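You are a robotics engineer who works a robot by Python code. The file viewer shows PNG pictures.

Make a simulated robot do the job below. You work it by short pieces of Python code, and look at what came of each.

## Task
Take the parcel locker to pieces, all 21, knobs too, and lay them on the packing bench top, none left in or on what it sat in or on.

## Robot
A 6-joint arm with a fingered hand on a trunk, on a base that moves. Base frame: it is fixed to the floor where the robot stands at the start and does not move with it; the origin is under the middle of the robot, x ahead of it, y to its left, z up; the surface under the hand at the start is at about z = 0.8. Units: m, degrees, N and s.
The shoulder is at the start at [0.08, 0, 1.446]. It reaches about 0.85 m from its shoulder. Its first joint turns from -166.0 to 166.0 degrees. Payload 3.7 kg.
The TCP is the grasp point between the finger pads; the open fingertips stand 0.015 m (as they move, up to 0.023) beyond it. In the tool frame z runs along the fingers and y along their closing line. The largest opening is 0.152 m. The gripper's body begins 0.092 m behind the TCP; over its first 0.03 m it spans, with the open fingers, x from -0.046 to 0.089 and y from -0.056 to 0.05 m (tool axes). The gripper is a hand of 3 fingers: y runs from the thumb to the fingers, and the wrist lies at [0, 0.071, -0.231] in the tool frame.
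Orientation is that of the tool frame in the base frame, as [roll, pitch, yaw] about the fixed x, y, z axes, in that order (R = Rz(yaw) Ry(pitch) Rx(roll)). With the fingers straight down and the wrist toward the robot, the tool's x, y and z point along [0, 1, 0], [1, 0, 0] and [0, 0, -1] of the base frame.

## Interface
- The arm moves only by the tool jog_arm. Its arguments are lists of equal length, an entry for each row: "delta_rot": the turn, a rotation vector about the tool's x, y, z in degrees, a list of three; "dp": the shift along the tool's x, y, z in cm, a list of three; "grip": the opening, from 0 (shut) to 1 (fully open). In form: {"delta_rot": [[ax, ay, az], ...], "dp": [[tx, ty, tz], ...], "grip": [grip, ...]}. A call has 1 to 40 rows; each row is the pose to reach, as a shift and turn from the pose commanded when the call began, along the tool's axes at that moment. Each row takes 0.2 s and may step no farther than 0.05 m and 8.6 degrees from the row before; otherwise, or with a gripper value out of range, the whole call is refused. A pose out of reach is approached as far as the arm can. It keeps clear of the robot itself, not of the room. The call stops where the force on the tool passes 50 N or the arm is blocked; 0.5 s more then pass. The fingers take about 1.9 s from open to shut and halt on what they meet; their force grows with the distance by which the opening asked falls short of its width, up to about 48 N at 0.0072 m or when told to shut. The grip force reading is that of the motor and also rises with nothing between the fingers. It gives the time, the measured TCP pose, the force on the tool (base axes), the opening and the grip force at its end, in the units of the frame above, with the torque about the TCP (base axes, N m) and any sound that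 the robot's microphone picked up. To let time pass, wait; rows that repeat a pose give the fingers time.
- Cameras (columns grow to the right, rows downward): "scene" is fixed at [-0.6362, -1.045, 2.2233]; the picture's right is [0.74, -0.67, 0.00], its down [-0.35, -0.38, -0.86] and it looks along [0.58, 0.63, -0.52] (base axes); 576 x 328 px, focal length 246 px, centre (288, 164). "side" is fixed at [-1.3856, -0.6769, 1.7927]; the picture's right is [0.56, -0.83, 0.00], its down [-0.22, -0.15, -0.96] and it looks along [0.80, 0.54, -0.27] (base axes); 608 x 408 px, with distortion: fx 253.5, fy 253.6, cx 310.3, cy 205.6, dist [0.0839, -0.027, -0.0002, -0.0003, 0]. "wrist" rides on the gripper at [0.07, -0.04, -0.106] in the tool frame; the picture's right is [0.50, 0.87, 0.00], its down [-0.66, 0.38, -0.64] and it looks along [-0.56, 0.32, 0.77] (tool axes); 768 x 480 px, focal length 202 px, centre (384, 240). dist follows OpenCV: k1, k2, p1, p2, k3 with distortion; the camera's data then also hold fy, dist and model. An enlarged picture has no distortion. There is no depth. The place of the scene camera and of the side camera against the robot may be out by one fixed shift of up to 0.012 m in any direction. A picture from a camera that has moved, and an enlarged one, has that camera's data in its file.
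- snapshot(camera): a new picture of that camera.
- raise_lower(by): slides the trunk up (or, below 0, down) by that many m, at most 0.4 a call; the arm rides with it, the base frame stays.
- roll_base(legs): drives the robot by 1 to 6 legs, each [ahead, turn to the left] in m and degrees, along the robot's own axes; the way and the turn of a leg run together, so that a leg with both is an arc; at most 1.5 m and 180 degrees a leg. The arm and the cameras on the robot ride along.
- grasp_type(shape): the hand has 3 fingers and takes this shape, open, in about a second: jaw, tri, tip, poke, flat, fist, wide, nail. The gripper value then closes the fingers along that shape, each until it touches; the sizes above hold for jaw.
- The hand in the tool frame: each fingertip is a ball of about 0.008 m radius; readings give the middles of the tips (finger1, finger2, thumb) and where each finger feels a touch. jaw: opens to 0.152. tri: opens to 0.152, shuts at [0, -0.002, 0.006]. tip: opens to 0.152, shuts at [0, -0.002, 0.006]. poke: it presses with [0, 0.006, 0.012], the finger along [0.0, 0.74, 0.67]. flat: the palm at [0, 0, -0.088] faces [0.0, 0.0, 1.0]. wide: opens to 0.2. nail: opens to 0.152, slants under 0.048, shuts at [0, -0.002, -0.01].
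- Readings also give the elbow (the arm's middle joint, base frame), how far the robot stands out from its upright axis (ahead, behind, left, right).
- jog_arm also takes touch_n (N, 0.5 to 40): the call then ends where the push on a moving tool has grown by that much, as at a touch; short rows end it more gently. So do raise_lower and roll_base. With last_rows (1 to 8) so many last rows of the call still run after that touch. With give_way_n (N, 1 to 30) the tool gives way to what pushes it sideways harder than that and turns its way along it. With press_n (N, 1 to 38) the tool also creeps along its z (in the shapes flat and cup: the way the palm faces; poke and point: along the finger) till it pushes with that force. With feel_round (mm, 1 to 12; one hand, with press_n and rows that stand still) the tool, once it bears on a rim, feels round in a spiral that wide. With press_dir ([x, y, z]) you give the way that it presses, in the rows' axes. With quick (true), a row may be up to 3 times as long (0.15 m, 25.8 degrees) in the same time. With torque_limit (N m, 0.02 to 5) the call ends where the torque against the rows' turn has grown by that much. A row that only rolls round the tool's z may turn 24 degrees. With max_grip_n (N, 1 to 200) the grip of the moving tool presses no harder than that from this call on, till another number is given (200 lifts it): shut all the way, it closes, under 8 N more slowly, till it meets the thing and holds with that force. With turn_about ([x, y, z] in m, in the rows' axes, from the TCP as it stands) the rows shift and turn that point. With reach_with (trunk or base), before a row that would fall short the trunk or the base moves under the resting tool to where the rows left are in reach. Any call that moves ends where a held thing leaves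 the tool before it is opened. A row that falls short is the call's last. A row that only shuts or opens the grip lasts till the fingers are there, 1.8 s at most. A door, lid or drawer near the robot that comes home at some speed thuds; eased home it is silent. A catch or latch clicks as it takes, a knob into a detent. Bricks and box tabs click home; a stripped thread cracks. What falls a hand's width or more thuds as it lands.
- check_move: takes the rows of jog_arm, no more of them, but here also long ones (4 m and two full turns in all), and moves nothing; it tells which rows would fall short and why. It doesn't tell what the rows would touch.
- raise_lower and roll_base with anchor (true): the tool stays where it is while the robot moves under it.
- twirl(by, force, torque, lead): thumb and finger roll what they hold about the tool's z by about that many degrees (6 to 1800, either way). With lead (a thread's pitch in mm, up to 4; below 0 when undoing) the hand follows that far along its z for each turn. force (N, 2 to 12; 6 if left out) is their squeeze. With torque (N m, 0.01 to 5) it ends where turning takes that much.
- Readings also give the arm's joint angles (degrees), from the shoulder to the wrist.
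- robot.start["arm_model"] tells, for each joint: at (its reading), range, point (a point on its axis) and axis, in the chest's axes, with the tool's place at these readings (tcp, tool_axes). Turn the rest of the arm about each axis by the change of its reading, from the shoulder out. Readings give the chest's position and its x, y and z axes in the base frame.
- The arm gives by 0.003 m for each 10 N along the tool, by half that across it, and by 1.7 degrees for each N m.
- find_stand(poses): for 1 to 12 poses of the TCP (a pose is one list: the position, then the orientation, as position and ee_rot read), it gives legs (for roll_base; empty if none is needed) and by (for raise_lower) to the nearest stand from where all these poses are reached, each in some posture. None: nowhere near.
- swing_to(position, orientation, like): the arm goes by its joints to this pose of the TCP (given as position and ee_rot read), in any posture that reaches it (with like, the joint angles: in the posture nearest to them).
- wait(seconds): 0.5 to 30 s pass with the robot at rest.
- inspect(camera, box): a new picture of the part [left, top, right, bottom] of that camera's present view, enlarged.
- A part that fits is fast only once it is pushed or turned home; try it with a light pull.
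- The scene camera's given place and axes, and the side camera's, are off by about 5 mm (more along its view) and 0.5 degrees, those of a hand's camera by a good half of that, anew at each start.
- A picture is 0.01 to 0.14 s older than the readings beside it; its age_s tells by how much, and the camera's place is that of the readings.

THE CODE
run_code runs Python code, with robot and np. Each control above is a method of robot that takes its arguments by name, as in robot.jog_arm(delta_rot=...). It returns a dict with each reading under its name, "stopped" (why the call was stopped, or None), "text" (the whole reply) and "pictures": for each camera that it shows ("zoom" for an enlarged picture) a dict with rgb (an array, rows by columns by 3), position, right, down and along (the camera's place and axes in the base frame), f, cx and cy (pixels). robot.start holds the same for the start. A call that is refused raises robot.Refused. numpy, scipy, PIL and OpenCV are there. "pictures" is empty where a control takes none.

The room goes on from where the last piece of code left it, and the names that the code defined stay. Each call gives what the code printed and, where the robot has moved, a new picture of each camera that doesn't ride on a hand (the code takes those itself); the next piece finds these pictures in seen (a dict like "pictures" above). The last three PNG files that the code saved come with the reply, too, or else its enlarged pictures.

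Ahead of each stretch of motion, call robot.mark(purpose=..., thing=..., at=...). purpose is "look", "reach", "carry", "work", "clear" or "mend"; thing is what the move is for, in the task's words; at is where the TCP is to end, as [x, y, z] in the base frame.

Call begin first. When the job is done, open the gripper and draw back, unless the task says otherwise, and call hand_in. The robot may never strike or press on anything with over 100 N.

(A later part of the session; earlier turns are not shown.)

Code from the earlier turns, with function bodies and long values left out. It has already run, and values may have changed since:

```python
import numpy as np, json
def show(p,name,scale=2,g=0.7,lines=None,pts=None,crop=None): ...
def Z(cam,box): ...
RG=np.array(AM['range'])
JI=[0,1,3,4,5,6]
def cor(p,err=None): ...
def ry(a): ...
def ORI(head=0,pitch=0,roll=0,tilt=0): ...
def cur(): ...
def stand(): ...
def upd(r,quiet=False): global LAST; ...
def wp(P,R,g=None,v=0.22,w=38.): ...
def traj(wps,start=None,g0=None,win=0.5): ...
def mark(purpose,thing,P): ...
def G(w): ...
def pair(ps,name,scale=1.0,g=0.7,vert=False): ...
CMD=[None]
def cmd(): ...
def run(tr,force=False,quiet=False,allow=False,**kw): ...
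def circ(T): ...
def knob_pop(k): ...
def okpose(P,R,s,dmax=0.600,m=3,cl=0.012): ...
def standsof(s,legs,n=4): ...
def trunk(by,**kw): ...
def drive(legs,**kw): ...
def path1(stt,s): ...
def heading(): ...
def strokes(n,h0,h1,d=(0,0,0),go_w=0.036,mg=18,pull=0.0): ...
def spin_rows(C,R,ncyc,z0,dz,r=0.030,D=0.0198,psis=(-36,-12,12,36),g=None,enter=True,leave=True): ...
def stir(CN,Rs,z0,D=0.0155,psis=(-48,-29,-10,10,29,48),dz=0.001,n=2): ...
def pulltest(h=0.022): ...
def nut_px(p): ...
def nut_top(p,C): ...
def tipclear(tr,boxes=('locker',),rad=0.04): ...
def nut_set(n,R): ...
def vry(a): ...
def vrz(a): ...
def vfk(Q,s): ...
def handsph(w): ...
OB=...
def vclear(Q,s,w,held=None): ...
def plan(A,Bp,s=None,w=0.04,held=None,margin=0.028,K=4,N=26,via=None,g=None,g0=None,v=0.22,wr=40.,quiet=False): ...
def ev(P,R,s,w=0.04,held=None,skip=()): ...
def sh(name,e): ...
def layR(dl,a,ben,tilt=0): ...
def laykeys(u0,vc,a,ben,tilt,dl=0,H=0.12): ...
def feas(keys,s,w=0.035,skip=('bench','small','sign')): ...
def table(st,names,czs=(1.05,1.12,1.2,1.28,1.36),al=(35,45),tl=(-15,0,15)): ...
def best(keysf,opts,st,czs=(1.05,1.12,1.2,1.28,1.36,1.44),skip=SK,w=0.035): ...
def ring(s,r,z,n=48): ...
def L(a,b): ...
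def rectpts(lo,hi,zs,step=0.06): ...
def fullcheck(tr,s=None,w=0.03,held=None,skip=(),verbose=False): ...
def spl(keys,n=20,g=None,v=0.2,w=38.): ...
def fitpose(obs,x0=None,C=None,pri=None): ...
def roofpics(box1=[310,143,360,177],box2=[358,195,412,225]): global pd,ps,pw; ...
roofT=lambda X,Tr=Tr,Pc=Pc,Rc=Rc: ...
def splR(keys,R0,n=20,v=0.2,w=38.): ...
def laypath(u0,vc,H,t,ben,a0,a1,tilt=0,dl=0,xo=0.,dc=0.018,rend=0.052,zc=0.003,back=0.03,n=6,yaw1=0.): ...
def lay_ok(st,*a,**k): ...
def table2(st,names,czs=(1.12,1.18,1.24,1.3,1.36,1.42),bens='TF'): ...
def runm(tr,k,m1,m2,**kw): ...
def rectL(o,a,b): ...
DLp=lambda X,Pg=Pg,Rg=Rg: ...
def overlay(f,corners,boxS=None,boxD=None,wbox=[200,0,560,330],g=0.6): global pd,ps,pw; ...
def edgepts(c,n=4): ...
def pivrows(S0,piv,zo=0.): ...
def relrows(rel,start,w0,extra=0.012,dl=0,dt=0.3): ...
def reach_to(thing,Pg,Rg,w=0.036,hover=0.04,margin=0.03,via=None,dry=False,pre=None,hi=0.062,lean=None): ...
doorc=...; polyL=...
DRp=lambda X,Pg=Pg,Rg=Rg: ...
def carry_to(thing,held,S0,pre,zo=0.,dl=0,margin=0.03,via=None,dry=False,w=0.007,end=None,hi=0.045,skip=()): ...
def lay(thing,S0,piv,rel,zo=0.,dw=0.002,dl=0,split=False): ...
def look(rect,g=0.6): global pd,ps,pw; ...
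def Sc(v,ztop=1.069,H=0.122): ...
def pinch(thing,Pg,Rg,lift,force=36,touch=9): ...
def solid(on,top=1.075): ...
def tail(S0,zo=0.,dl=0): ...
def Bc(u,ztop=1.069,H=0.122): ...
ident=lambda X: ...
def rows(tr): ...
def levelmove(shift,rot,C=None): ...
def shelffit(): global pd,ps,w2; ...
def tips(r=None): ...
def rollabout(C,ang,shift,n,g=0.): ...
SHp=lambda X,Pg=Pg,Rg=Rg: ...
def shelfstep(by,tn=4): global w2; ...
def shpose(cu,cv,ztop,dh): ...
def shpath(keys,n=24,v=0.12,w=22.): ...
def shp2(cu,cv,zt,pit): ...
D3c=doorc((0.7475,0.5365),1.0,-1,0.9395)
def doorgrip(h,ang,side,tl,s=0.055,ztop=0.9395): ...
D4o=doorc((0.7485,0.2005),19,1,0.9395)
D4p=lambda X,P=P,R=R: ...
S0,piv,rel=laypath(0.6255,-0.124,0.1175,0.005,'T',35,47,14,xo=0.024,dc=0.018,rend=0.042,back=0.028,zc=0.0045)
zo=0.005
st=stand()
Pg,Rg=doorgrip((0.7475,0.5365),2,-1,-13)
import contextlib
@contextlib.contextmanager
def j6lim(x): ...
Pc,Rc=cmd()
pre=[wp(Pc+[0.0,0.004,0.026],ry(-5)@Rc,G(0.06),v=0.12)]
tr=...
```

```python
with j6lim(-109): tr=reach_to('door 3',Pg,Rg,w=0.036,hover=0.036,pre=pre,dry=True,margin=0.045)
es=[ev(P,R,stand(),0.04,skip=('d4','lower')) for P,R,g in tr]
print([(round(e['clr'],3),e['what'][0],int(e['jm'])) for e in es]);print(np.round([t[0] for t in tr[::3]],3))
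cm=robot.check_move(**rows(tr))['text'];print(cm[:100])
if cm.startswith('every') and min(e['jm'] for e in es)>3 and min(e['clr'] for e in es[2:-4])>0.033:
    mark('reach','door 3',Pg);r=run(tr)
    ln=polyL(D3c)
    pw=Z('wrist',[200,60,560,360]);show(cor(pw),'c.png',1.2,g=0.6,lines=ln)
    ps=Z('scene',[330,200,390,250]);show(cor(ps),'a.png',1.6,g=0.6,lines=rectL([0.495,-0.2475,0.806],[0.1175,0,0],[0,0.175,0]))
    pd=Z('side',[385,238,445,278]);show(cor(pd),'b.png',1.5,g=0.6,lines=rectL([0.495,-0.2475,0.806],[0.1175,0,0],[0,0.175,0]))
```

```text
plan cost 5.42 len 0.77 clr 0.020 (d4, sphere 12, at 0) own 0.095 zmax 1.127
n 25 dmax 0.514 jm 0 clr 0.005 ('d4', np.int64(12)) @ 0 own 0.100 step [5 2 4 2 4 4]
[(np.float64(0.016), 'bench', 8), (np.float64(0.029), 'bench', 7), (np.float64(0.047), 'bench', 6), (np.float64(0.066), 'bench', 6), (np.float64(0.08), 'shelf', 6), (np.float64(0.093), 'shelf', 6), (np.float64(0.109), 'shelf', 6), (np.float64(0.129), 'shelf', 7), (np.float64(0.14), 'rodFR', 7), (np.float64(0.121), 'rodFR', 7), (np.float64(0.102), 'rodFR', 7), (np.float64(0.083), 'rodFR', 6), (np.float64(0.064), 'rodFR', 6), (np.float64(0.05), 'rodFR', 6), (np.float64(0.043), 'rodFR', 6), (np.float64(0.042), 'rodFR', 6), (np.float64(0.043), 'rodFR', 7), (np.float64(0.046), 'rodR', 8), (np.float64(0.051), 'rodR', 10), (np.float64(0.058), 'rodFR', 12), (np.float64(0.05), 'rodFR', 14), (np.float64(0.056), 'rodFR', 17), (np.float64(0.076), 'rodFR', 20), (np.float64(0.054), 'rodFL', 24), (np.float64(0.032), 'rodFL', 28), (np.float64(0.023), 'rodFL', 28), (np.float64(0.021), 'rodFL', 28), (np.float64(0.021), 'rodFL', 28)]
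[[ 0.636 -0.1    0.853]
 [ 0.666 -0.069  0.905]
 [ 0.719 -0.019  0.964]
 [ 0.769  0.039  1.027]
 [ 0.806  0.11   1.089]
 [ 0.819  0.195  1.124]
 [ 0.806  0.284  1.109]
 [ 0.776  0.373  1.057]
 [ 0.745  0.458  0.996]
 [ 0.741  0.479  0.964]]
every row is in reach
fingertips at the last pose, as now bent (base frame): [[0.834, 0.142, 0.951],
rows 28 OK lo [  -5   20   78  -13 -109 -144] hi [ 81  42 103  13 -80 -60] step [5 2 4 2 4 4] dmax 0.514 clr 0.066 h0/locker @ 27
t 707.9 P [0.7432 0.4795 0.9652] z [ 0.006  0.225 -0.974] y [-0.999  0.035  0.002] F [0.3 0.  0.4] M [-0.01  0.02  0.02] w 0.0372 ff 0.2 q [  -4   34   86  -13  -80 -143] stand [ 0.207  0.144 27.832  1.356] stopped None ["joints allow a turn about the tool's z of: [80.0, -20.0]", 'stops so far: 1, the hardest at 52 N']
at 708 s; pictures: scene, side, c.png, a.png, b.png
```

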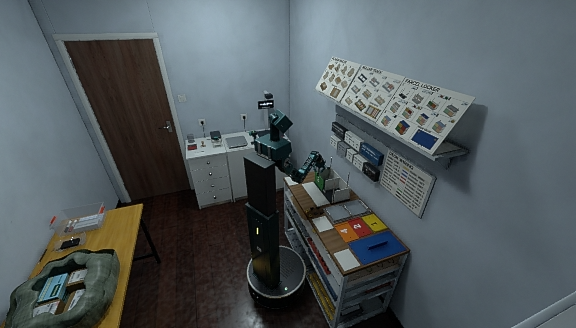

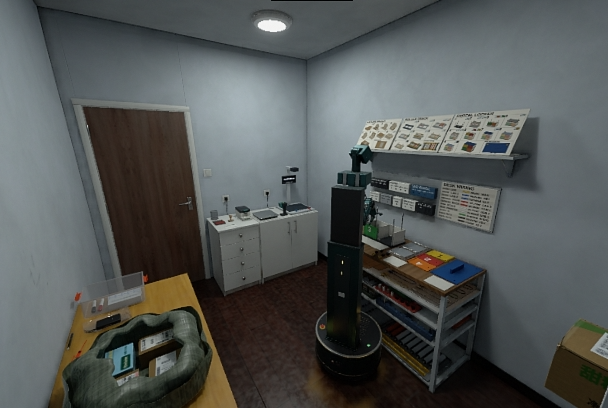

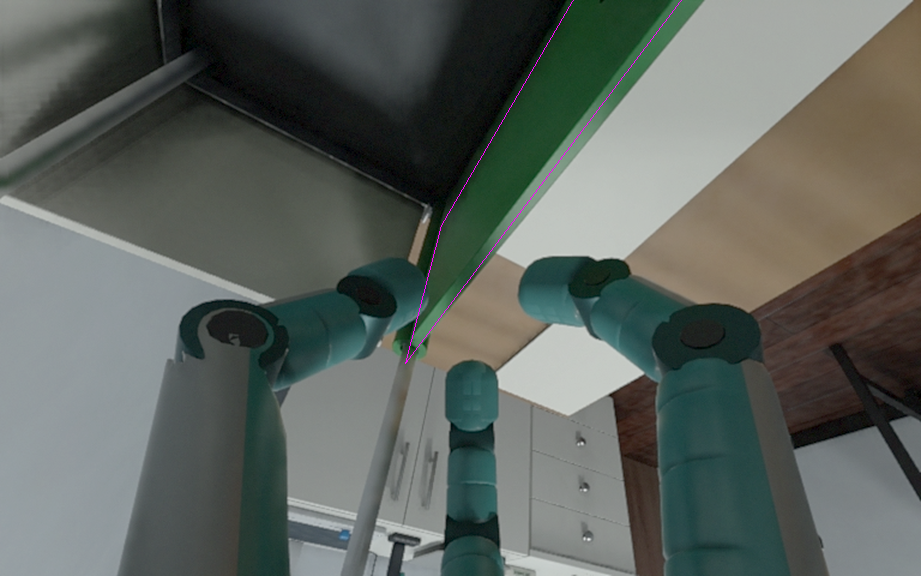

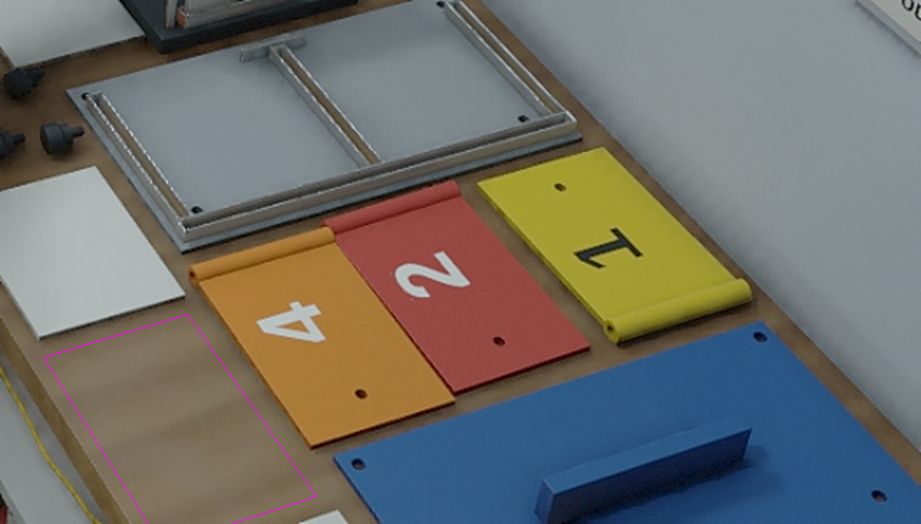

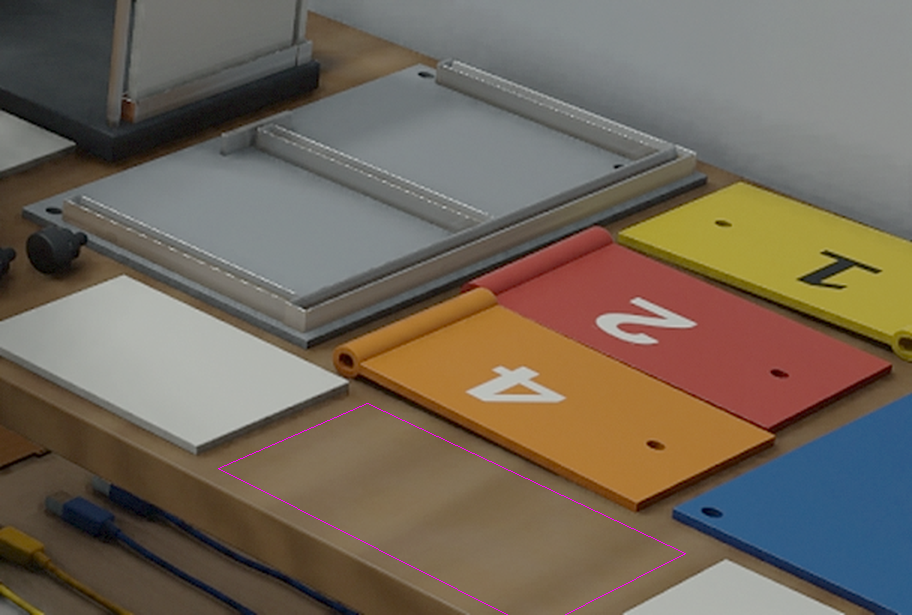

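```python
ps=Z('scene',[348,214,372,240]);pd=Z('side',[412,250,440,270]);pair([ps,pd],'d.png',0.8,g=0.6)
D3p=pinch('door 3',Pg,Rg,0);tips()
D3o=doorc((0.7475,0.5365),2,-1,0.9395)
P,R=cur();mark('work','door 3',P+[0,0,0.266])
r=upd(robot.raise_lower(by=0.12,touch_n=9));CMD[0]=None;tips()
P,R=cur();X=[P+R@D3p(c) for c in D3o];ln=polyL(X)
pw=Z('wrist',[200,0,560,330]);show(cor(pw),'c.png',1.2,g=0.6,lines=ln)
p1=Z('scene',[296,146,340,186]);show(cor(p1),'a.png',1.5,g=0.6,lines=ln)
```

```text
rows 5 OK lo [  -5   32   81  -14  -79 -143] hi [  -5   34   85  -13  -73 -141] step [0 1 1 0 2 1] dmax 0.507 clr 0.030 h0/locker @ 4
t 709.3 P [0.7405 0.4805 0.9268] z [ 0.006  0.227 -0.974] y [-0.999  0.035  0.002] F [ 0.3  0.1 -0.2] M [ 0.02  0.01 -0.03] w 0.0372 ff 0.0 q [  -5   31   82  -13  -73 -141] stand [ 0.207  0.144 27.832  1.356] stopped None ["joints allow a turn about the tool's z of: [110.0, -20.0]", 'stops so far: 1, the hardest at 52 N']
t 711.2 P [0.7397 0.4819 0.9271] z [ 0.006  0.227 -0.974] y [-0.999  0.035  0.002] F [ 0.3 -0.3  0.3] M [-0.02  0.02 -0.02] w 0.0084 ff 35.9 q [  -5   31   82  -13  -73 -141] stand [ 0.207  0.144 27.837  1.356] stopped None ['mean force: [0.24, 0.09, -0.07]', 'touch: [-, -, [-0.0004, -0.0078, 0.0029]]', "joints allow a turn about the tool's z of: [110.0, -20.0]", 'stops so far: 1, the hardest at 52 N']
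tips tool [[0.0044, 0.0037, 0.0048], [-0.0053, 0.0032, 0.0048], [-0.0004, -0.0126, 0.0037]] touch [None, None, [-0.0004, -0.0078, 0.0029]]
tips bench [[0.7359, 0.4788, 0.9214], [0.7367, 0.4882, 0.9236], [0.7523, 0.4826, 0.9236]]
t 719.2 P [0.7402 0.4813 1.0468] z [ 0.005  0.227 -0.974] y [-0.999  0.035  0.003] F [-0.9  0.1 -1. ] M [-0.06  0.01 -0.02] w 0.0083 ff 36.5 q [  -5   32   82  -13  -74 -141] stand [ 0.209  0.144 27.832  1.471] stopped None ['touch: [-, -, [0.0003, -0.0075, 0.0048]]', 'stops so far: 1, the hardest at 52 N']
tips tool [[0.0044, 0.0037, 0.0048], [-0.0053, 0.0032, 0.0048], [-0.0004, -0.0126, 0.0037]] touch [None, None, [0.0003, -0.0075, 0.0048]]
tips bench [[0.7363, 0.4782, 1.0411], [0.7372, 0.4876, 1.0433], [0.7528, 0.4821, 1.0432]]
at 719 s; pictures: scene, side, d.png, c.png, a.png
```

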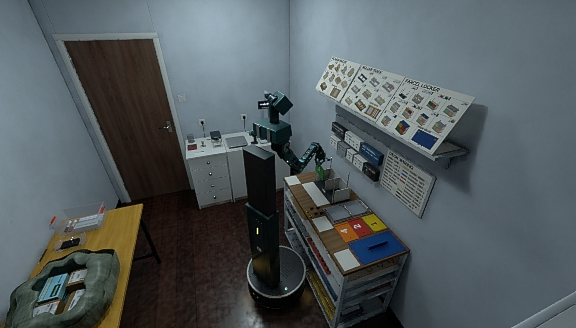

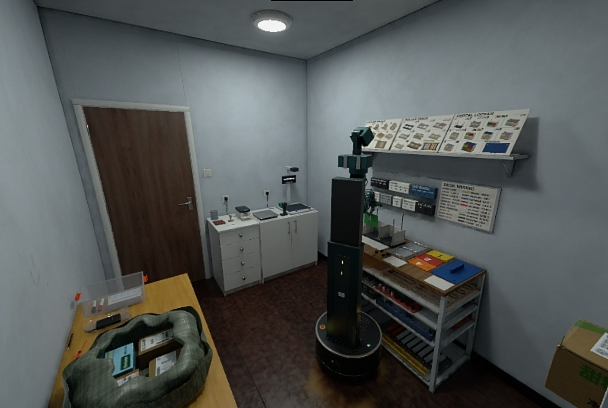

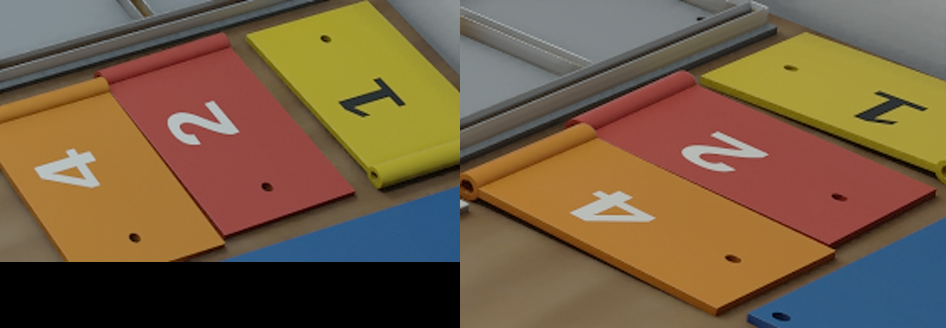

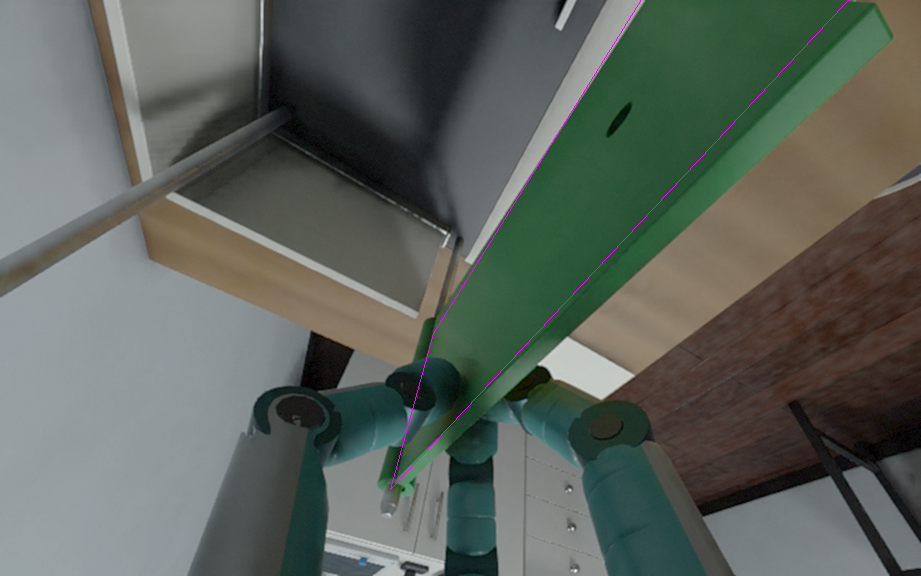

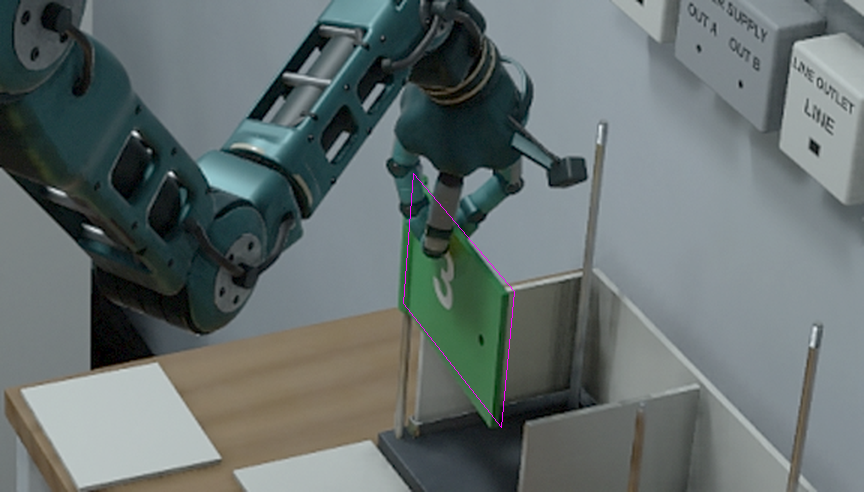

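```python
st=stand();Pc,Rc=cur()
H3=np.array([D3p(x) for x in edgepts(D3o,5)]+[D3p((0.7475,0.5365,z)) for z in (0.825,0.88,0.935)])
lift=traj([wp(Pc+[0,0,0.147],Rc,v=0.03)],start=(Pc,Rc),win=0.2)
fullcheck(lift,w=0.01,held=H3,skip=('rodFL','lower'))
S0,piv,rel=laypath(0.495,-0.16,0.1175,0.005,'T',35,47,-13,xo=-0.024,dc=0.018,rend=0.042,back=0.028,zc=0.0045)
print(np.round([S0[0]+S0[1]@D3p(c) for c in D3o],4).tolist())
OB['lower']=([0.758,0.188,0.8],[0.927,0.549,0.944]);OB['lbase']=([0.735,0.188,0.8],[0.927,0.549,0.822])
A1=(Pc+[0,0,0.147],Rc)
pre=[wp(A1[0]+[-0.012,-0.012,0.004],Rc,v=0.1)]
B1=(S0[0]+[-0.012,0,0.05],S0[1])
with j6lim(-110): wps=plan((pre[-1][0],Rc),B1,w=0.01,held=H3,margin=0.04)
trc=traj(pre+wps+tail(S0,0.005),start=A1);fullcheck(trc,w=0.01,held=H3,verbose=True)
```

```text
n 26 dmax 0.502 jm 17 clr 0.096 ('rodL', np.int64(13)) @ 0 own 0.138 step [0 1 1 0 1 0]
[[0.5156, -0.0716, 0.8693], [0.5159, -0.2466, 0.8692], [0.6121, -0.2464, 0.8017], [0.6118, -0.0714, 0.8018]]
plan cost 11.53 len 0.81 clr 0.015 (rodFL, sphere 30, at 0) own 0.058 zmax 1.198
[0.737 0.478 1.195] [  -5   43   95  -13  -99 -147] d 0.462 clr 0.011 ('rodFL', np.int64(30)) col 0.137 jm 16(4)
[0.732 0.472 1.196] [  -4   42   98  -11 -100 -147] d 0.453 clr 0.015 ('rodFL', np.int64(30)) col 0.133 jm 15(4)
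[0.725 0.464 1.197] [  -1   41  101   -6 -102 -145] d 0.441 clr 0.025 ('rodFL', np.int64(30)) col 0.129 jm 13(4)
[0.721 0.456 1.197] [   3   39  104    1 -102 -140] d 0.432 clr 0.035 ('rodFL', np.int64(30)) col 0.127 jm 13(4)
[0.717 0.445 1.196] [   6   36  106    6 -102 -135] d 0.423 clr 0.042 ('rodFL', np.int64(30)) col 0.124 jm 13(4)
[0.715 0.433 1.193] [   9   34  109    8 -103 -129] d 0.412 clr 0.044 ('rodFL', np.int64(30)) col 0.122 jm 12(4)
[0.715 0.418 1.187] [  11   31  112    7 -103 -124] d 0.401 clr 0.042 ('rodFL', np.int64(30)) col 0.120 jm 12(4)
[0.717 0.403 1.18 ] [  13   28  114    5 -103 -119] d 0.391 clr 0.045 ('rodFL', np.int64(30)) col 0.120 jm 12(4)
[0.721 0.386 1.173] [  14   26  117    2 -103 -114] d 0.382 clr 0.057 ('rodFL', np.int64(30)) col 0.121 jm 12(4)
[0.725 0.367 1.165] [  15   24  119   -2 -103 -109] d 0.373 clr 0.080 ('rodFL', np.int64(30)) col 0.122 jm 12(4)
[0.729 0.347 1.157] [  15   21  121   -7 -103 -105] d 0.366 clr 0.109 ('lower', np.int64(33)) col 0.125 jm 12(4)
[0.732 0.323 1.15 ] [  16   19  123  -12 -102 -101] d 0.358 clr 0.096 ('rodFR', np.int64(13)) col 0.128 jm 13(4)
[0.734 0.296 1.144] [  17   17  124  -17 -102  -97] d 0.352 clr 0.079 ('rodFR', np.int64(13)) col 0.131 jm 13(4)
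[0.735 0.267 1.138] [  18   14  126  -22 -101  -93] d 0.345 clr 0.062 ('rodFR', np.int64(14)) col 0.135 jm 14(4)
[0.734 0.234 1.134] [  19   12  127  -27 -100  -90] d 0.340 clr 0.044 ('rodFR', np.int64(12)) col 0.140 jm 15(4)
[0.731 0.198 1.13 ] [ 21  10 128 -33 -99 -87] d 0.336 clr 0.005 ('rodFR', np.int64(33)) col 0.145 jm 16(4)
[0.724 0.158 1.126] [ 23   8 128 -37 -97 -84] d 0.333 clr 0.024 ('rodFR', np.int64(33)) col 0.144 jm 18(4)
[0.715 0.118 1.122] [ 26   5 129 -41 -95 -83] d 0.332 clr 0.073 ('rodFR', np.int64(33)) col 0.130 jm 18(2)
[0.703 0.078 1.116] [ 30   3 128 -44 -92 -81] d 0.333 clr 0.111 ('rodFR', np.int64(6)) col 0.118 jm 19(2)
[0.689 0.039 1.108] [ 35   2 128 -45 -90 -81] d 0.336 clr 0.136 ('shelf', np.int64(15)) col 0.107 jm 19(2)
[0.672 0.004 1.098] [ 40   0 127 -45 -87 -81] d 0.341 clr 0.127 ('shelf', np.int64(15)) col 0.097 jm 20(2)
[ 0.654 -0.03   1.084] [ 46  -1 125 -45 -83 -81] d 0.348 clr 0.114 ('d4', np.int64(15)) col 0.090 jm 22(2)
[ 0.634 -0.061  1.067] [ 52  -2 123 -42 -80 -81] d 0.356 clr 0.102 ('d4', np.int64(15)) col 0.083 jm 24(2)
[ 0.612 -0.089  1.048] [ 59  -3 121 -39 -78 -81] d 0.366 clr 0.090 ('s2', np.int64(15)) col 0.079 jm 26(2)
[ 0.593 -0.111  1.029] [ 65  -3 118 -34 -76 -80] d 0.377 clr 0.075 ('s2', np.int64(15)) col 0.076 jm 29(2)
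[ 0.578 -0.126  1.014] [ 71  -3 116 -29 -75 -78] d 0.386 clr 0.062 ('s2', np.int64(15)) col 0.075 jm 31(2)
[ 0.568 -0.136  1.003] [ 75  -3 114 -25 -75 -75] d 0.394 clr 0.054 ('s2', np.int64(15)) col 0.074 jm 33(2)
[ 0.561 -0.143  0.993] [ 78  -3 112 -20 -76 -72] d 0.402 clr 0.048 ('s2', np.int64(15)) col 0.074 jm 35(2)
[ 0.555 -0.149  0.985] [ 82  -2 110 -16 -77 -69] d 0.410 clr 0.045 ('s2', np.int64(15)) col 0.073 jm 37(2)
[ 0.55  -0.155  0.976] [ 85  -1 107 -11 -78 -66] d 0.419 clr 0.044 ('s2', np.int64(15)) col 0.072 jm 37(4)
[ 0.545 -0.161  0.966] [ 88   0 104  -6 -79 -64] d 0.431 clr 0.045 ('s2', np.int64(15)) col 0.071 jm 36(4)
[ 0.539 -0.167  0.954] [ 92   1 100  -1 -79 -62] d 0.445 clr 0.043 ('d4', np.int64(15)) col 0.069 jm 36(4)
[ 0.53  -0.174  0.938] [ 96   2  95   4 -79 -62] d 0.464 clr 0.040 ('d4', np.int64(15)) col 0.065 jm 36(4)
[ 0.524 -0.18   0.918] [ 99   4  88   9 -77 -63] d 0.486 clr 0.033 ('d4', np.int64(15)) col 0.061 jm 38(4)
[ 0.524 -0.182  0.898] [100   6  81  11 -73 -64] d 0.506 clr 0.021 ('d4', np.int64(31)) col 0.058 jm 42(4)
[ 0.528 -0.183  0.884] [ 99   7  77  11 -70 -64] d 0.518 clr 0.011 ('bench', np.int64(30)) col 0.058 jm 45(4)
[ 0.529 -0.183  0.877] [ 99   7  75  11 -68 -64] d 0.524 clr 0.005 ('bench', np.int64(30)) col 0.058 jm 47(4)
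[ 0.529 -0.183  0.875] [ 99   7  74  11 -67 -64] d 0.526 clr 0.003 ('bench', np.int64(30)) col 0.058 jm 48(4)
n 38 dmax 0.526 jm 12 clr 0.003 ('bench', np.int64(30)) @ 37 own 0.058 step [7 3 7 7 4 6]
at 719 s; pictures: none, as the robot has not moved
```

```python
H3=np.array([D3p(x) for x in edgepts(D3o,6)]+[D3p((0.7475,0.5365,z)) for z in (0.825,0.88,0.935)])
solid(True,1.075)
best_=None
for via in (None,((0.62,0.25,1.13),ORI(100,10,0,-10)),((0.72,0.2,1.22),ORI(90,30,0,0))):
    with j6lim(-110): wps=plan((pre[-1][0],Rc),B1,w=0.01,held=H3,margin=0.04,via=via,N=40)
    t_=traj(pre+wps+tail(S0,0.005),start=A1)
    es=[ev(P,R,st,0.01,H3) for P,R,g in t_];c=min(e['clr'] for e in es[3:-5]);print(len(t_),c,min(e['jm'] for e in es),min(e['col'] for e in es))
    if best_ is None or c>best_[0]+0.003: best_=(c,t_,via)
trc=best_[1];fullcheck(trc,w=0.01,held=H3,verbose=True);solid(False)
```

```text
plan cost 6.12 len 0.80 clr 0.014 (locker, sphere 34, at 0) own 0.058 zmax 1.229
32 0.02441407488852492 4.04532761183313 0.0579123981814898
plan cost 5.53 len 0.75 clr 0.014 (locker, sphere 34, at 0) own 0.058 zmax 1.198
31 0.02376211392897786 8.810067222456667 0.0579123981814898
plan cost 6.12 len 0.81 clr 0.014 (locker, sphere 34, at 0) own 0.058 zmax 1.232
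31 0.025746743302088954 3.920654129378846 0.0579123981814898
[0.737 0.478 1.195] [  -5   43   95  -13  -99 -147] d 0.462 clr 0.011 ('locker', np.int64(15)) col 0.137 jm 16(4)
[0.732 0.465 1.198] [  -4   42  100  -13 -100 -147] d 0.446 clr 0.013 ('locker', np.int64(15)) col 0.133 jm 15(4)
[0.726 0.438 1.204] [  -2   38  108  -14 -103 -148] d 0.416 clr 0.019 ('locker', np.int64(38)) col 0.128 jm 12(4)
[0.723 0.402 1.212] [   1   35  116  -15 -104 -147] d 0.383 clr 0.024 ('locker', np.int64(38)) col 0.124 jm 11(4)
[0.72  0.365 1.218] [   5   32  124  -16 -105 -146] d 0.353 clr 0.030 ('locker', np.int64(38)) col 0.121 jm 10(4)
[0.717 0.328 1.224] [   9   29  130  -16 -106 -145] d 0.326 clr 0.034 ('locker', np.int64(38)) col 0.119 jm 9(4)
[0.713 0.289 1.227] [  14   26  135  -15 -106 -143] d 0.303 clr 0.038 ('locker', np.int64(38)) col 0.117 jm 9(4)
[0.708 0.249 1.228] [  20   24  139  -14 -106 -140] d 0.285 clr 0.040 ('locker', np.int64(37)) col 0.116 jm 8(2)
[0.702 0.211 1.224] [  27   21  142  -13 -106 -137] d 0.274 clr 0.039 ('locker', np.int64(37)) col 0.115 jm 5(2)
[0.696 0.177 1.216] [  33   19  143  -11 -106 -133] d 0.269 clr 0.037 ('locker', np.int64(36)) col 0.115 jm 4(2)
[0.689 0.147 1.205] [  38   17  143   -9 -105 -129] d 0.269 clr 0.039 ('locker', np.int64(35)) col 0.116 jm 4(2)
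[0.681 0.12  1.192] [  44   14  142   -7 -104 -126] d 0.272 clr 0.046 ('locker', np.int64(34)) col 0.117 jm 5(2)
[0.673 0.097 1.177] [  49   12  141   -6 -104 -122] d 0.279 clr 0.058 ('locker', np.int64(33)) col 0.118 jm 6(2)
[0.665 0.075 1.161] [  53   10  139   -4 -103 -118] d 0.287 clr 0.077 ('locker', np.int64(33)) col 0.120 jm 8(2)
[0.656 0.054 1.144] [  58    9  137   -2 -102 -114] d 0.297 clr 0.100 ('locker', np.int64(33)) col 0.116 jm 10(2)
[0.648 0.035 1.127] [  62    7  134   -1 -101 -110] d 0.308 clr 0.124 ('locker', np.int64(34)) col 0.106 jm 13(2)
[0.639 0.017 1.111] [  66    6  132    0 -100 -107] d 0.319 clr 0.144 ('locker', np.int64(34)) col 0.098 jm 15(4)
[ 6.300e-01 -1.000e-03  1.094e+00] [  70    4  129    2  -98 -103] d 0.331 clr 0.138 ('small', np.int64(15)) col 0.091 jm 17(4)
[ 0.62  -0.019  1.076] [ 74   3 126   3 -97 -99] d 0.345 clr 0.127 ('small', np.int64(15)) col 0.085 jm 18(4)
[ 0.609 -0.038  1.058] [ 78   2 122   4 -95 -96] d 0.360 clr 0.118 ('small', np.int64(15)) col 0.080 jm 20(4)
[ 0.598 -0.057  1.04 ] [ 81   1 118   5 -93 -92] d 0.375 clr 0.111 ('small', np.int64(15)) col 0.077 jm 22(4)
[ 0.587 -0.076  1.022] [ 85   1 115   6 -90 -89] d 0.390 clr 0.102 ('s2', np.int64(15)) col 0.074 jm 25(4)
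[ 0.576 -0.094  1.004] [ 88   1 110   7 -88 -85] d 0.407 clr 0.091 ('s2', np.int64(15)) col 0.071 jm 27(4)
[ 0.565 -0.112  0.986] [ 91   1 106   8 -86 -81] d 0.423 clr 0.079 ('d4', np.int64(38)) col 0.069 jm 29(4)
[ 0.553 -0.13   0.968] [ 94   2 101   9 -84 -77] d 0.440 clr 0.066 ('d4', np.int64(38)) col 0.067 jm 31(4)
[ 0.541 -0.148  0.95 ] [ 96   2  97   9 -81 -73] d 0.457 clr 0.056 ('d4', np.int64(38)) col 0.064 jm 34(4)
[ 0.529 -0.166  0.933] [ 99   3  91  10 -79 -69] d 0.474 clr 0.046 ('d4', np.int64(36)) col 0.061 jm 36(4)
[ 0.523 -0.177  0.916] [100   5  86  11 -77 -66] d 0.491 clr 0.033 ('d4', np.int64(34)) col 0.059 jm 38(4)
[ 0.524 -0.182  0.898] [100   6  81  11 -73 -64] d 0.507 clr 0.021 ('d4', np.int64(35)) col 0.058 jm 42(4)
[ 0.528 -0.183  0.884] [ 99   7  77  11 -69 -64] d 0.518 clr 0.011 ('bench', np.int64(33)) col 0.058 jm 46(4)
[ 0.529 -0.183  0.877] [ 99   7  75  11 -68 -64] d 0.524 clr 0.005 ('bench', np.int64(33)) col 0.058 jm 47(4)
[ 0.529 -0.183  0.875] [ 99   7  74  11 -67 -64] d 0.526 clr 0.003 ('bench', np.int64(33)) col 0.058 jm 48(4)
n 32 dmax 0.526 jm 4 clr 0.003 ('bench', np.int64(33)) @ 31 own 0.058 step [6 4 9 2 4 4]
at 719 s; pictures: none, as the robot has not moved
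```

```python
r=run(lift,allow=True,touch_n=9)
assert not r['stopped']
A1=cmd();pre=[wp(A1[0]+[-0.012,-0.010,0.004],A1[1],v=0.1)]
solid(True,1.075)
with j6lim(-110): wps=plan((pre[-1][0],A1[1]),B1,w=0.01,held=H3,margin=0.04,via=((0.62,0.25,1.13),ORI(100,10,0,-10)),N=40)
trc=traj(pre+wps+tail(S0,0.005),start=A1)
es=[ev(P,R,stand(),0.01,H3) for P,R,g in trc];solid(False)
print([round(e['clr'],3) for e in es],min(e['jm'] for e in es))
assert min(e['clr'] for e in es[3:-5])>0.02 and min(e['jm'] for e in es)>3
cm=robot.check_move(**rows(trc))['text'];print(cm[:100]);assert cm.startswith('every')
mark('carry','door 3',piv[-1][0])
r=run(trc)
print(np.round([cur()[0]+cur()[1]@D3p(c) for c in D3o],4).tolist())
overlay(D3p,D3o,wbox=[180,0,580,330])
```

```text
rows 26 OK lo [  -5   32   82  -13  -98 -147] hi [  -5   44   94  -13  -75 -142] step [0 1 1 0 1 0] dmax 0.502 clr 0.152 h0/locker @ 0
t 725.5 P [0.738  0.4805 1.1941] z [ 0.008  0.228 -0.974] y [-0.999  0.036  0.   ] F [ 0.7  0.1 -0.6] M [-0.03  0.02 -0.02] w 0.0083 ff 36.2 q [  -5   44   94  -13  -98 -147] stand [ 0.209  0.144 27.832  1.471] stopped None ['touch: [-, -, [0.0001, -0.0075, 0.0043]]', "joints allow a turn about the tool's z of: [40.0, -30.0]", 'stops so far: 1, the hardest at 52 N']
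plan cost 5.52 len 0.75 clr 0.014 (locker, sphere 33, at 0) own 0.058 zmax 1.198
[np.float64(0.011), np.float64(0.011), np.float64(0.018), np.float64(0.025), np.float64(0.031), np.float64(0.036), np.float64(0.039), np.float64(0.041), np.float64(0.041), np.float64(0.041), np.float64(0.04), np.float64(0.04), np.float64(0.04), np.float64(0.04), np.float64(0.043), np.float64(0.059), np.float64(0.082), np.float64(0.076), np.float64(0.069), np.float64(0.062), np.float64(0.055), np.float64(0.051), np.float64(0.059), np.float64(0.052), np.float64(0.047), np.float64(0.041), np.float64(0.032), np.float64(0.021), np.float64(0.011), np.float64(0.005), np.float64(0.003)] 8.885163793583345
every row is in reach
fingertips at the last pose, as now bent (base frame): [[0.43, -0.369, 0.875],
rows 31 OK lo [  -5   -9   74  -13 -106 -147] hi [100  43 137  11 -67 -64] step [5 6 9 2 4 5] dmax 0.526 clr 0.058 elbow/column @ 30
t 731.9 P [ 0.5312 -0.1828  0.8773] z [ 0.8   -0.221 -0.557] y [0.572 0.005 0.82 ] F [ 0.1 -0.4 -0.5] M [ 0.    0.02 -0.02] w 0.0082 ff 36.2 q [ 99   7  74  11 -67 -64] stand [ 0.209  0.144 27.832  1.471] stopped None ['touch: [-, -, [-0.0002, -0.0079, 0.0043]]', "joints allow a turn about the tool's z of: [100.0, -70.0]", 'stops so far: 1, the hardest at 52 N']
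[[0.5168, -0.0718, 0.8795], [0.5182, -0.2468, 0.8797], [0.6145, -0.2461, 0.8123], [0.613, -0.0711, 0.8121]]
at 732 s; pictures: scene, side, a.png, b.png, c.png
```

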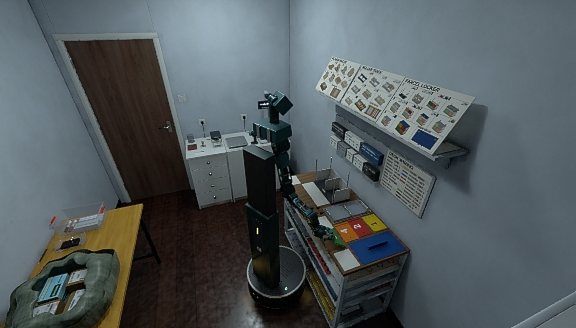

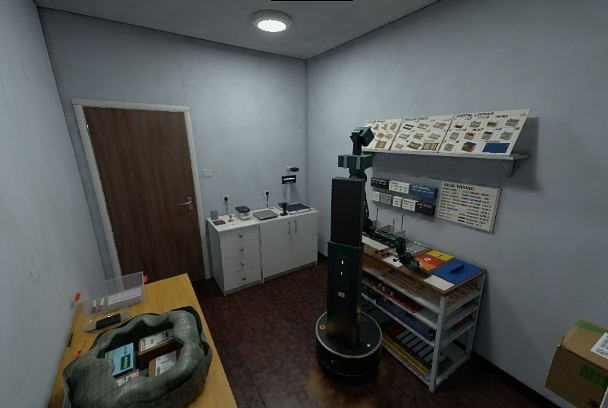

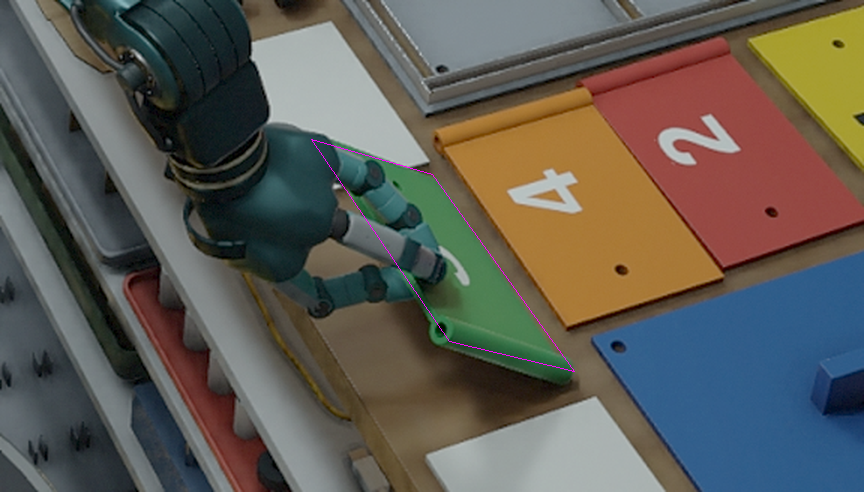

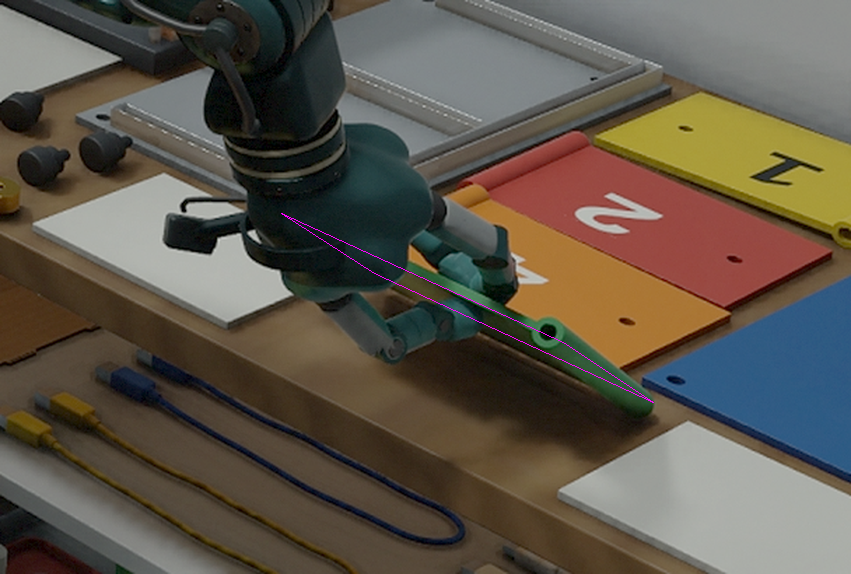

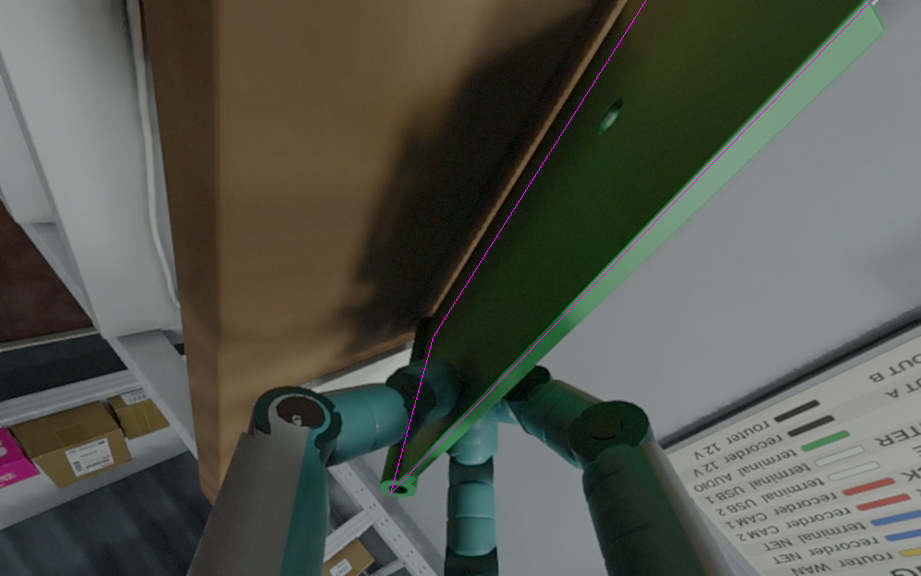

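```python
r=lay('door 3',S0,piv,rel,zo=0.004,dw=0.)
look((0.495,0.6125,-0.2475,-0.0725))
```

```text
rows 9 OK lo [ 94   7  67  -2 -67 -64] hi [ 99  10  73  10 -66 -57] step [1 1 1 1 0 1] dmax 0.544 clr 0.058 elbow/column @ 0
t 734.2 P [ 0.5177 -0.1824  0.8338] z [ 0.672 -0.226 -0.705] y [ 0.724 -0.001  0.69 ] F [0.2 0.6 0.5] M [ 0.08 -0.13 -0.03] w 0.0271 ff 35.7 q [ 94  10  66  -2 -66 -57] stand [ 0.209  0.144 27.832  1.471] stopped None ['touch: [[0.0146, 0.0032, 0.0143], -, [-0.0006, -0.0194, -0.0037]]', "joints allow a turn about the tool's z of: [90.0, -70.0]", 'stops so far: 1, the hardest at 52 N']
: [[0.0148, 0.0075, 0.0046], [-0.0091, 0.0044, 0.0026], [0.0002, -0.0212, 0.0034]]
touch: [[0.0146, 0.0032, 0.0143], -, [-0.0006, -0.0194, -0.0037]]

rows 9 OK lo [ 94   8  67  -2 -71 -59] hi [ 96  10  73  -2 -67 -57] step [0 0 1 0 1 0] dmax 0.544 clr 0.061 elbow/column @ 8
t 736.5 P [ 0.5068 -0.1832  0.8485] z [ 0.668 -0.224 -0.71 ] y [0.728 0.    0.685] F [-0.3  0.5 -0.4] M [0.03 0.02 0.02] w 0.0668 ff 0.2 q [ 96   9  72  -2 -70 -59] stand [ 0.208  0.144 27.832  1.471] stopped None ["joints allow a turn about the tool's z of: [260.0, -70.0]", 'stops so far: 1, the hardest at 52 N']
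at 736 s; pictures: scene, side, a.png, b.png, c.png
```

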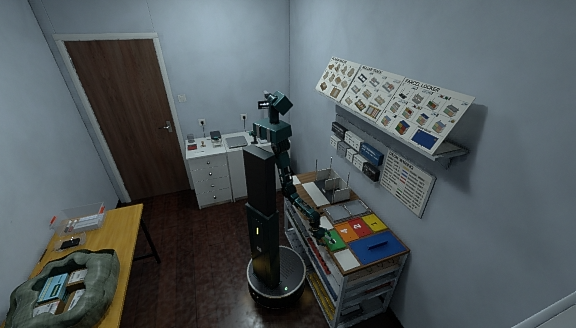

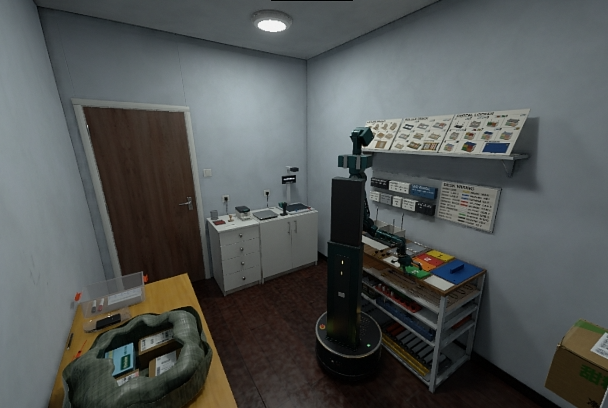

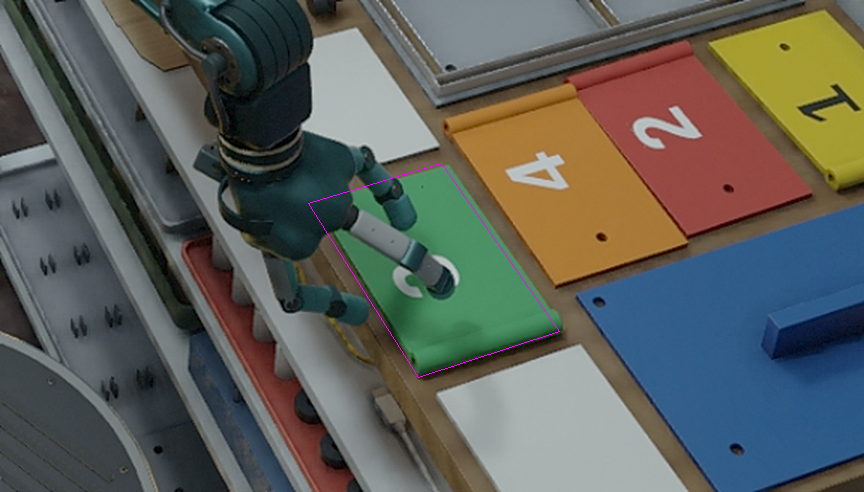

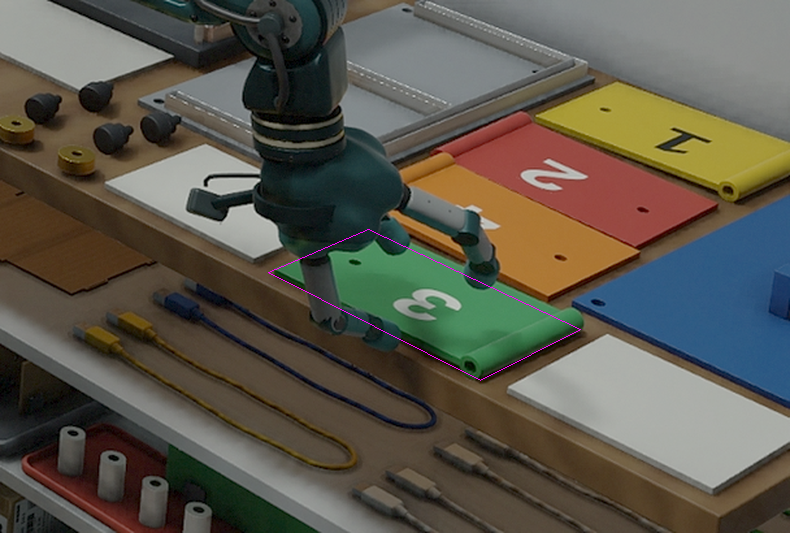

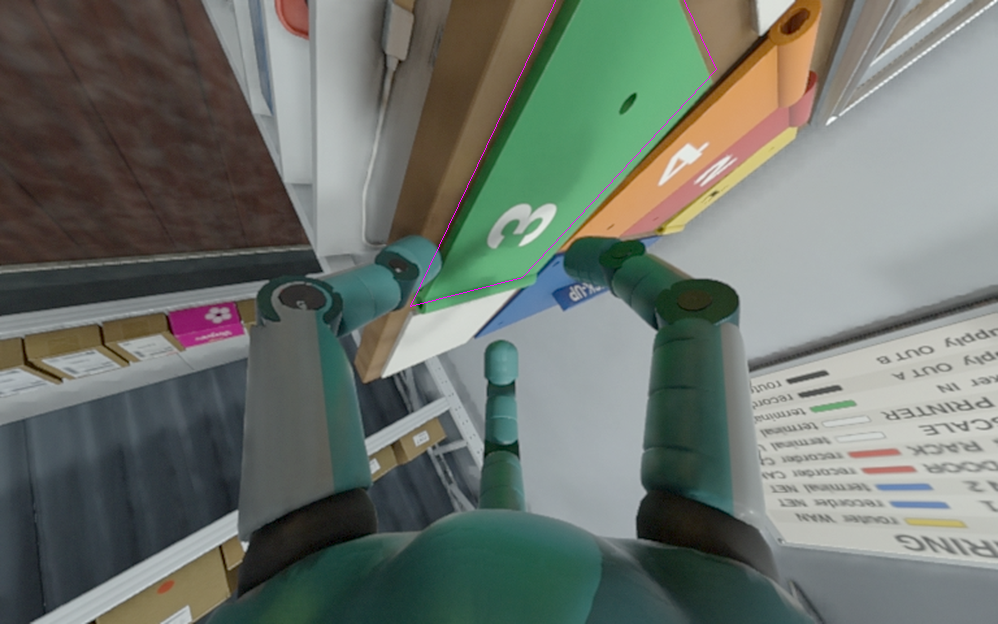

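```python
OB['d3']=([0.496,-0.248,0.8],[0.616,-0.072,0.82])
OB.pop('lower',None)
OB['lbase']=([0.735,0.188,0.8],[0.927,0.549,0.833])
OB['SR']=([0.762,0.1975,0.8],[0.906,0.2015,0.942]);OB['SM']=([0.762,0.3665,0.8],[0.906,0.3705,0.942]);OB['SL']=([0.762,0.535,0.8],[0.906,0.539,0.942]);OB['BK']=([0.912,0.197,0.8],[0.916,0.540,0.942])
def sgrip(v,hd,tl,u=0.834):
    R=ORI(hd,0,0,tl);return np.array([u,v,0.930])+R[:,1]*0.005,R
def score(keys,s,skip=()):
    es=[ev(k[0],k[1],s,0.03,None,skip) for k in keys]
    return min(min(e['jm'] for e in es),min((0.6-e['d'])*1000 for e in es),min((e['col']-0.02)*500 for e in es)),min(e['clr'] for e in es)
flat=('bench','small','s3','b1','lbase')
LP={}
for nm,u0 in (('L4',0.89),('L3',0.7573),('L2',0.6247)):
    for tl in (-15,0,10,20):
        S0_,p_,r_=laypath(u0,0.651,0.122,0.004,'T',35,47,tl,dc=0.018,rend=0.042,back=0.028,zc=0.0045)
        LP[nm,tl]=[(S0_[0]+[0,0,0.03],S0_[1]),p_[-1],r_[-1]]
czs=(1.12,1.18,1.24,1.3,1.36,1.42)
for s3 in [(0.205,0.40,15),(0.205,0.48,15),(0.205,0.56,0),(0.205,0.48,45),(0.205,0.56,-20),(0.205,0.64,0)]:
    print('stand',s3,czs)
    for nm in ('L4','L3','L2'):
        row=[]
        for cz in czs:
            b=max(((lambda x:(min(x[0],x[1]*500),x[1]))(score(LP[nm,tl],(*s3,cz),flat+('SL','SM','SR'))),tl) for tl in (-15,0,10,20))
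            row.append('%3.0f(%3d)'%(b[0][0],b[1]) if b[0][0]>0 else '   --   ')
        print(' ',nm,' '.join(row))
    for nm,v in (('SL',0.537),('SM',0.3685),('SR',0.1995)):
      for hd in (-90,90):
        row=[]
        for cz in czs:
            b=max(((lambda x:(min(x[0],x[1]*1000),x[1]))(score([sgrip(v,hd,tl)],(*s3,cz),flat+(nm,))),tl) for tl in (-20,-10,0,10,20))
            row.append('%3.0f(%3d)'%(b[0][0],b[1]) if b[0][0]>0 else '   --   ')
        print(' ',nm,'%3d'%hd,' '.join(row))
```

```text
stand (0.205, 0.4, 15) (1.12, 1.18, 1.24, 1.3, 1.36, 1.42)
  L4   1(  0)  10(  0)   1( 10)    --       --       --   
  L3    --       --      0( 20)  10( 10)  22( 10)  23( 10)
  L2    --       --       --      6( 20)  18( 20)  31( 20)
  SL -90    --      3( 10)   6( 10)   6( 10)   6( 10)   6( 10)
  SL  90    --       --      1(  0)   6(-10)  14(-10)    --   
  SM -90    --       --      3( 20)  10( 20)  18( 20)  27( 20)
  SM  90    --      2(-20)   8(-20)  16(-20)  24(-20)  33(-20)
  SR -90    --       --       --       --       --       --   
  SR  90   6(-10)   6(-10)   6(-10)   6(-10)   6(-10)   6(-10)
stand (0.205, 0.48, 15) (1.12, 1.18, 1.24, 1.3, 1.36, 1.42)
  L4    --      5(-15)  13(  0)   5( 10)    --       --   
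  L3    --       --       --      7( 20)  18( 10)  27(  0)
  L2    --       --       --      2( 20)  14( 20)  22(  0)
  SL -90    --       --      4( 10)   6( 10)   6( 10)   6( 10)
  SL  90    --       --      1(-10)   8(-10)  14(-10)  14(-10)
  SM -90    --       --      2(  0)   8( 20)  16( 20)  16( 20)
  SM  90   3( 10)   7(-20)  14(-20)  21(-20)  30(-20)  39(-20)
  SR -90    --       --       --       --       --       --   
  SR  90   6(-10)   6(-10)   6(-10)   6(-10)   5(-10)    --   
stand (0.205, 0.56, 0) (1.12, 1.18, 1.24, 1.3, 1.36, 1.42)
  L4    --      1(-15)  11(-15)  15(  0)    --       --   
  L3    --       --       --      4( 20)  16( 10)  27(  0)
  L2    --       --       --       --     11( 10)  17(-15)
  SL -90    --       --      1( 10)   6( 10)   6( 10)   6( 10)
  SL  90    --       --      3(-10)  10(-10)  14(-10)  14(-10)
  SM -90    --       --      1( 20)   8( 10)  16( 20)    --   
  SM  90   5(-20)  11(-20)  18(-20)  26(-20)  35(-20)  44(-20)
  SR -90    --       --       --       --       --       --   
  SR  90   6(-10)   6(-10)   6(-10)    --       --       --   
stand (0.205, 0.48, 45) (1.12, 1.18, 1.24, 1.3, 1.36, 1.42)
  L4    --      7(-15)  12(  0)    --       --       --   
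  L3    --       --       --      7( 20)  18( 10)  27(  0)
  L2    --       --       --       --     13( 20)  25( 20)
  SL -90    --      0( 10)   6( 10)   6( 10)   6( 10)   1( 10)
  SL  90    --      1(  0)   6(  0)  12(-10)  14(-10)   1(-10)
  SM -90    --       --      6( 10)  12( 20)  10( 20)    --   
  SM  90   7(  0)  12(-20)  19(-20)  27(-20)  36(-20)  28(-20)
  SR -90    --       --       --       --       --       --   
  SR  90   6(-10)   6(-10)   1(-10)    --       --       --   
stand (0.205, 0.56, -20) (1.12, 1.18, 1.24, 1.3, 1.36, 1.42)
  L4    --      3(-15)  12(  0)   7( 10)    --       --   
  L3    --       --       --      6( 20)  17( 10)  27(  0)
  L2    --       --       --       --     13( 20)  22(  0)
  SL -90    --       --      3( 10)   6( 10)   6( 10)   6( 10)
  SL  90    --       --      2(-10)   9(-10)  14(-10)  14(-10)
  SM -90    --       --      2( 20)   8( 20)  16( 20)   2( 20)
  SM  90   4(-20)   9(-20)  16(-20)  24(-20)  33(-20)  43(-20)
  SR -90    --       --       --       --       --       --   
  SR  90   6(-10)   6(-10)   6(-10)   6(-10)    --       --   
stand (0.205, 0.64, 0) (1.12, 1.18, 1.24, 1.3, 1.36, 1.42)
  L4    --       --      9(-15)  19(  0)    --       --   
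  L3    --       --       --      2( 10)  14(  0)  27(  0)
  L2    --       --       --       --     10(  0)  17( 20)
  SL -90    --       --       --      6( 10)   6( 10)    --   
  SL  90    --      2(-10)   8(-10)  14(-10)  14(-10)  14(-10)
  SM -90    --       --      6( 20)    --       --       --   
  SM  90  14(  0)  18(-20)  26(-20)  34(-20)  43(-20)  22(-20)
  SR -90    --       --       --       --       --       --   
  SR  90    --       --       --       --       --       --
at 736 s; pictures: none, as the robot has not moved
```

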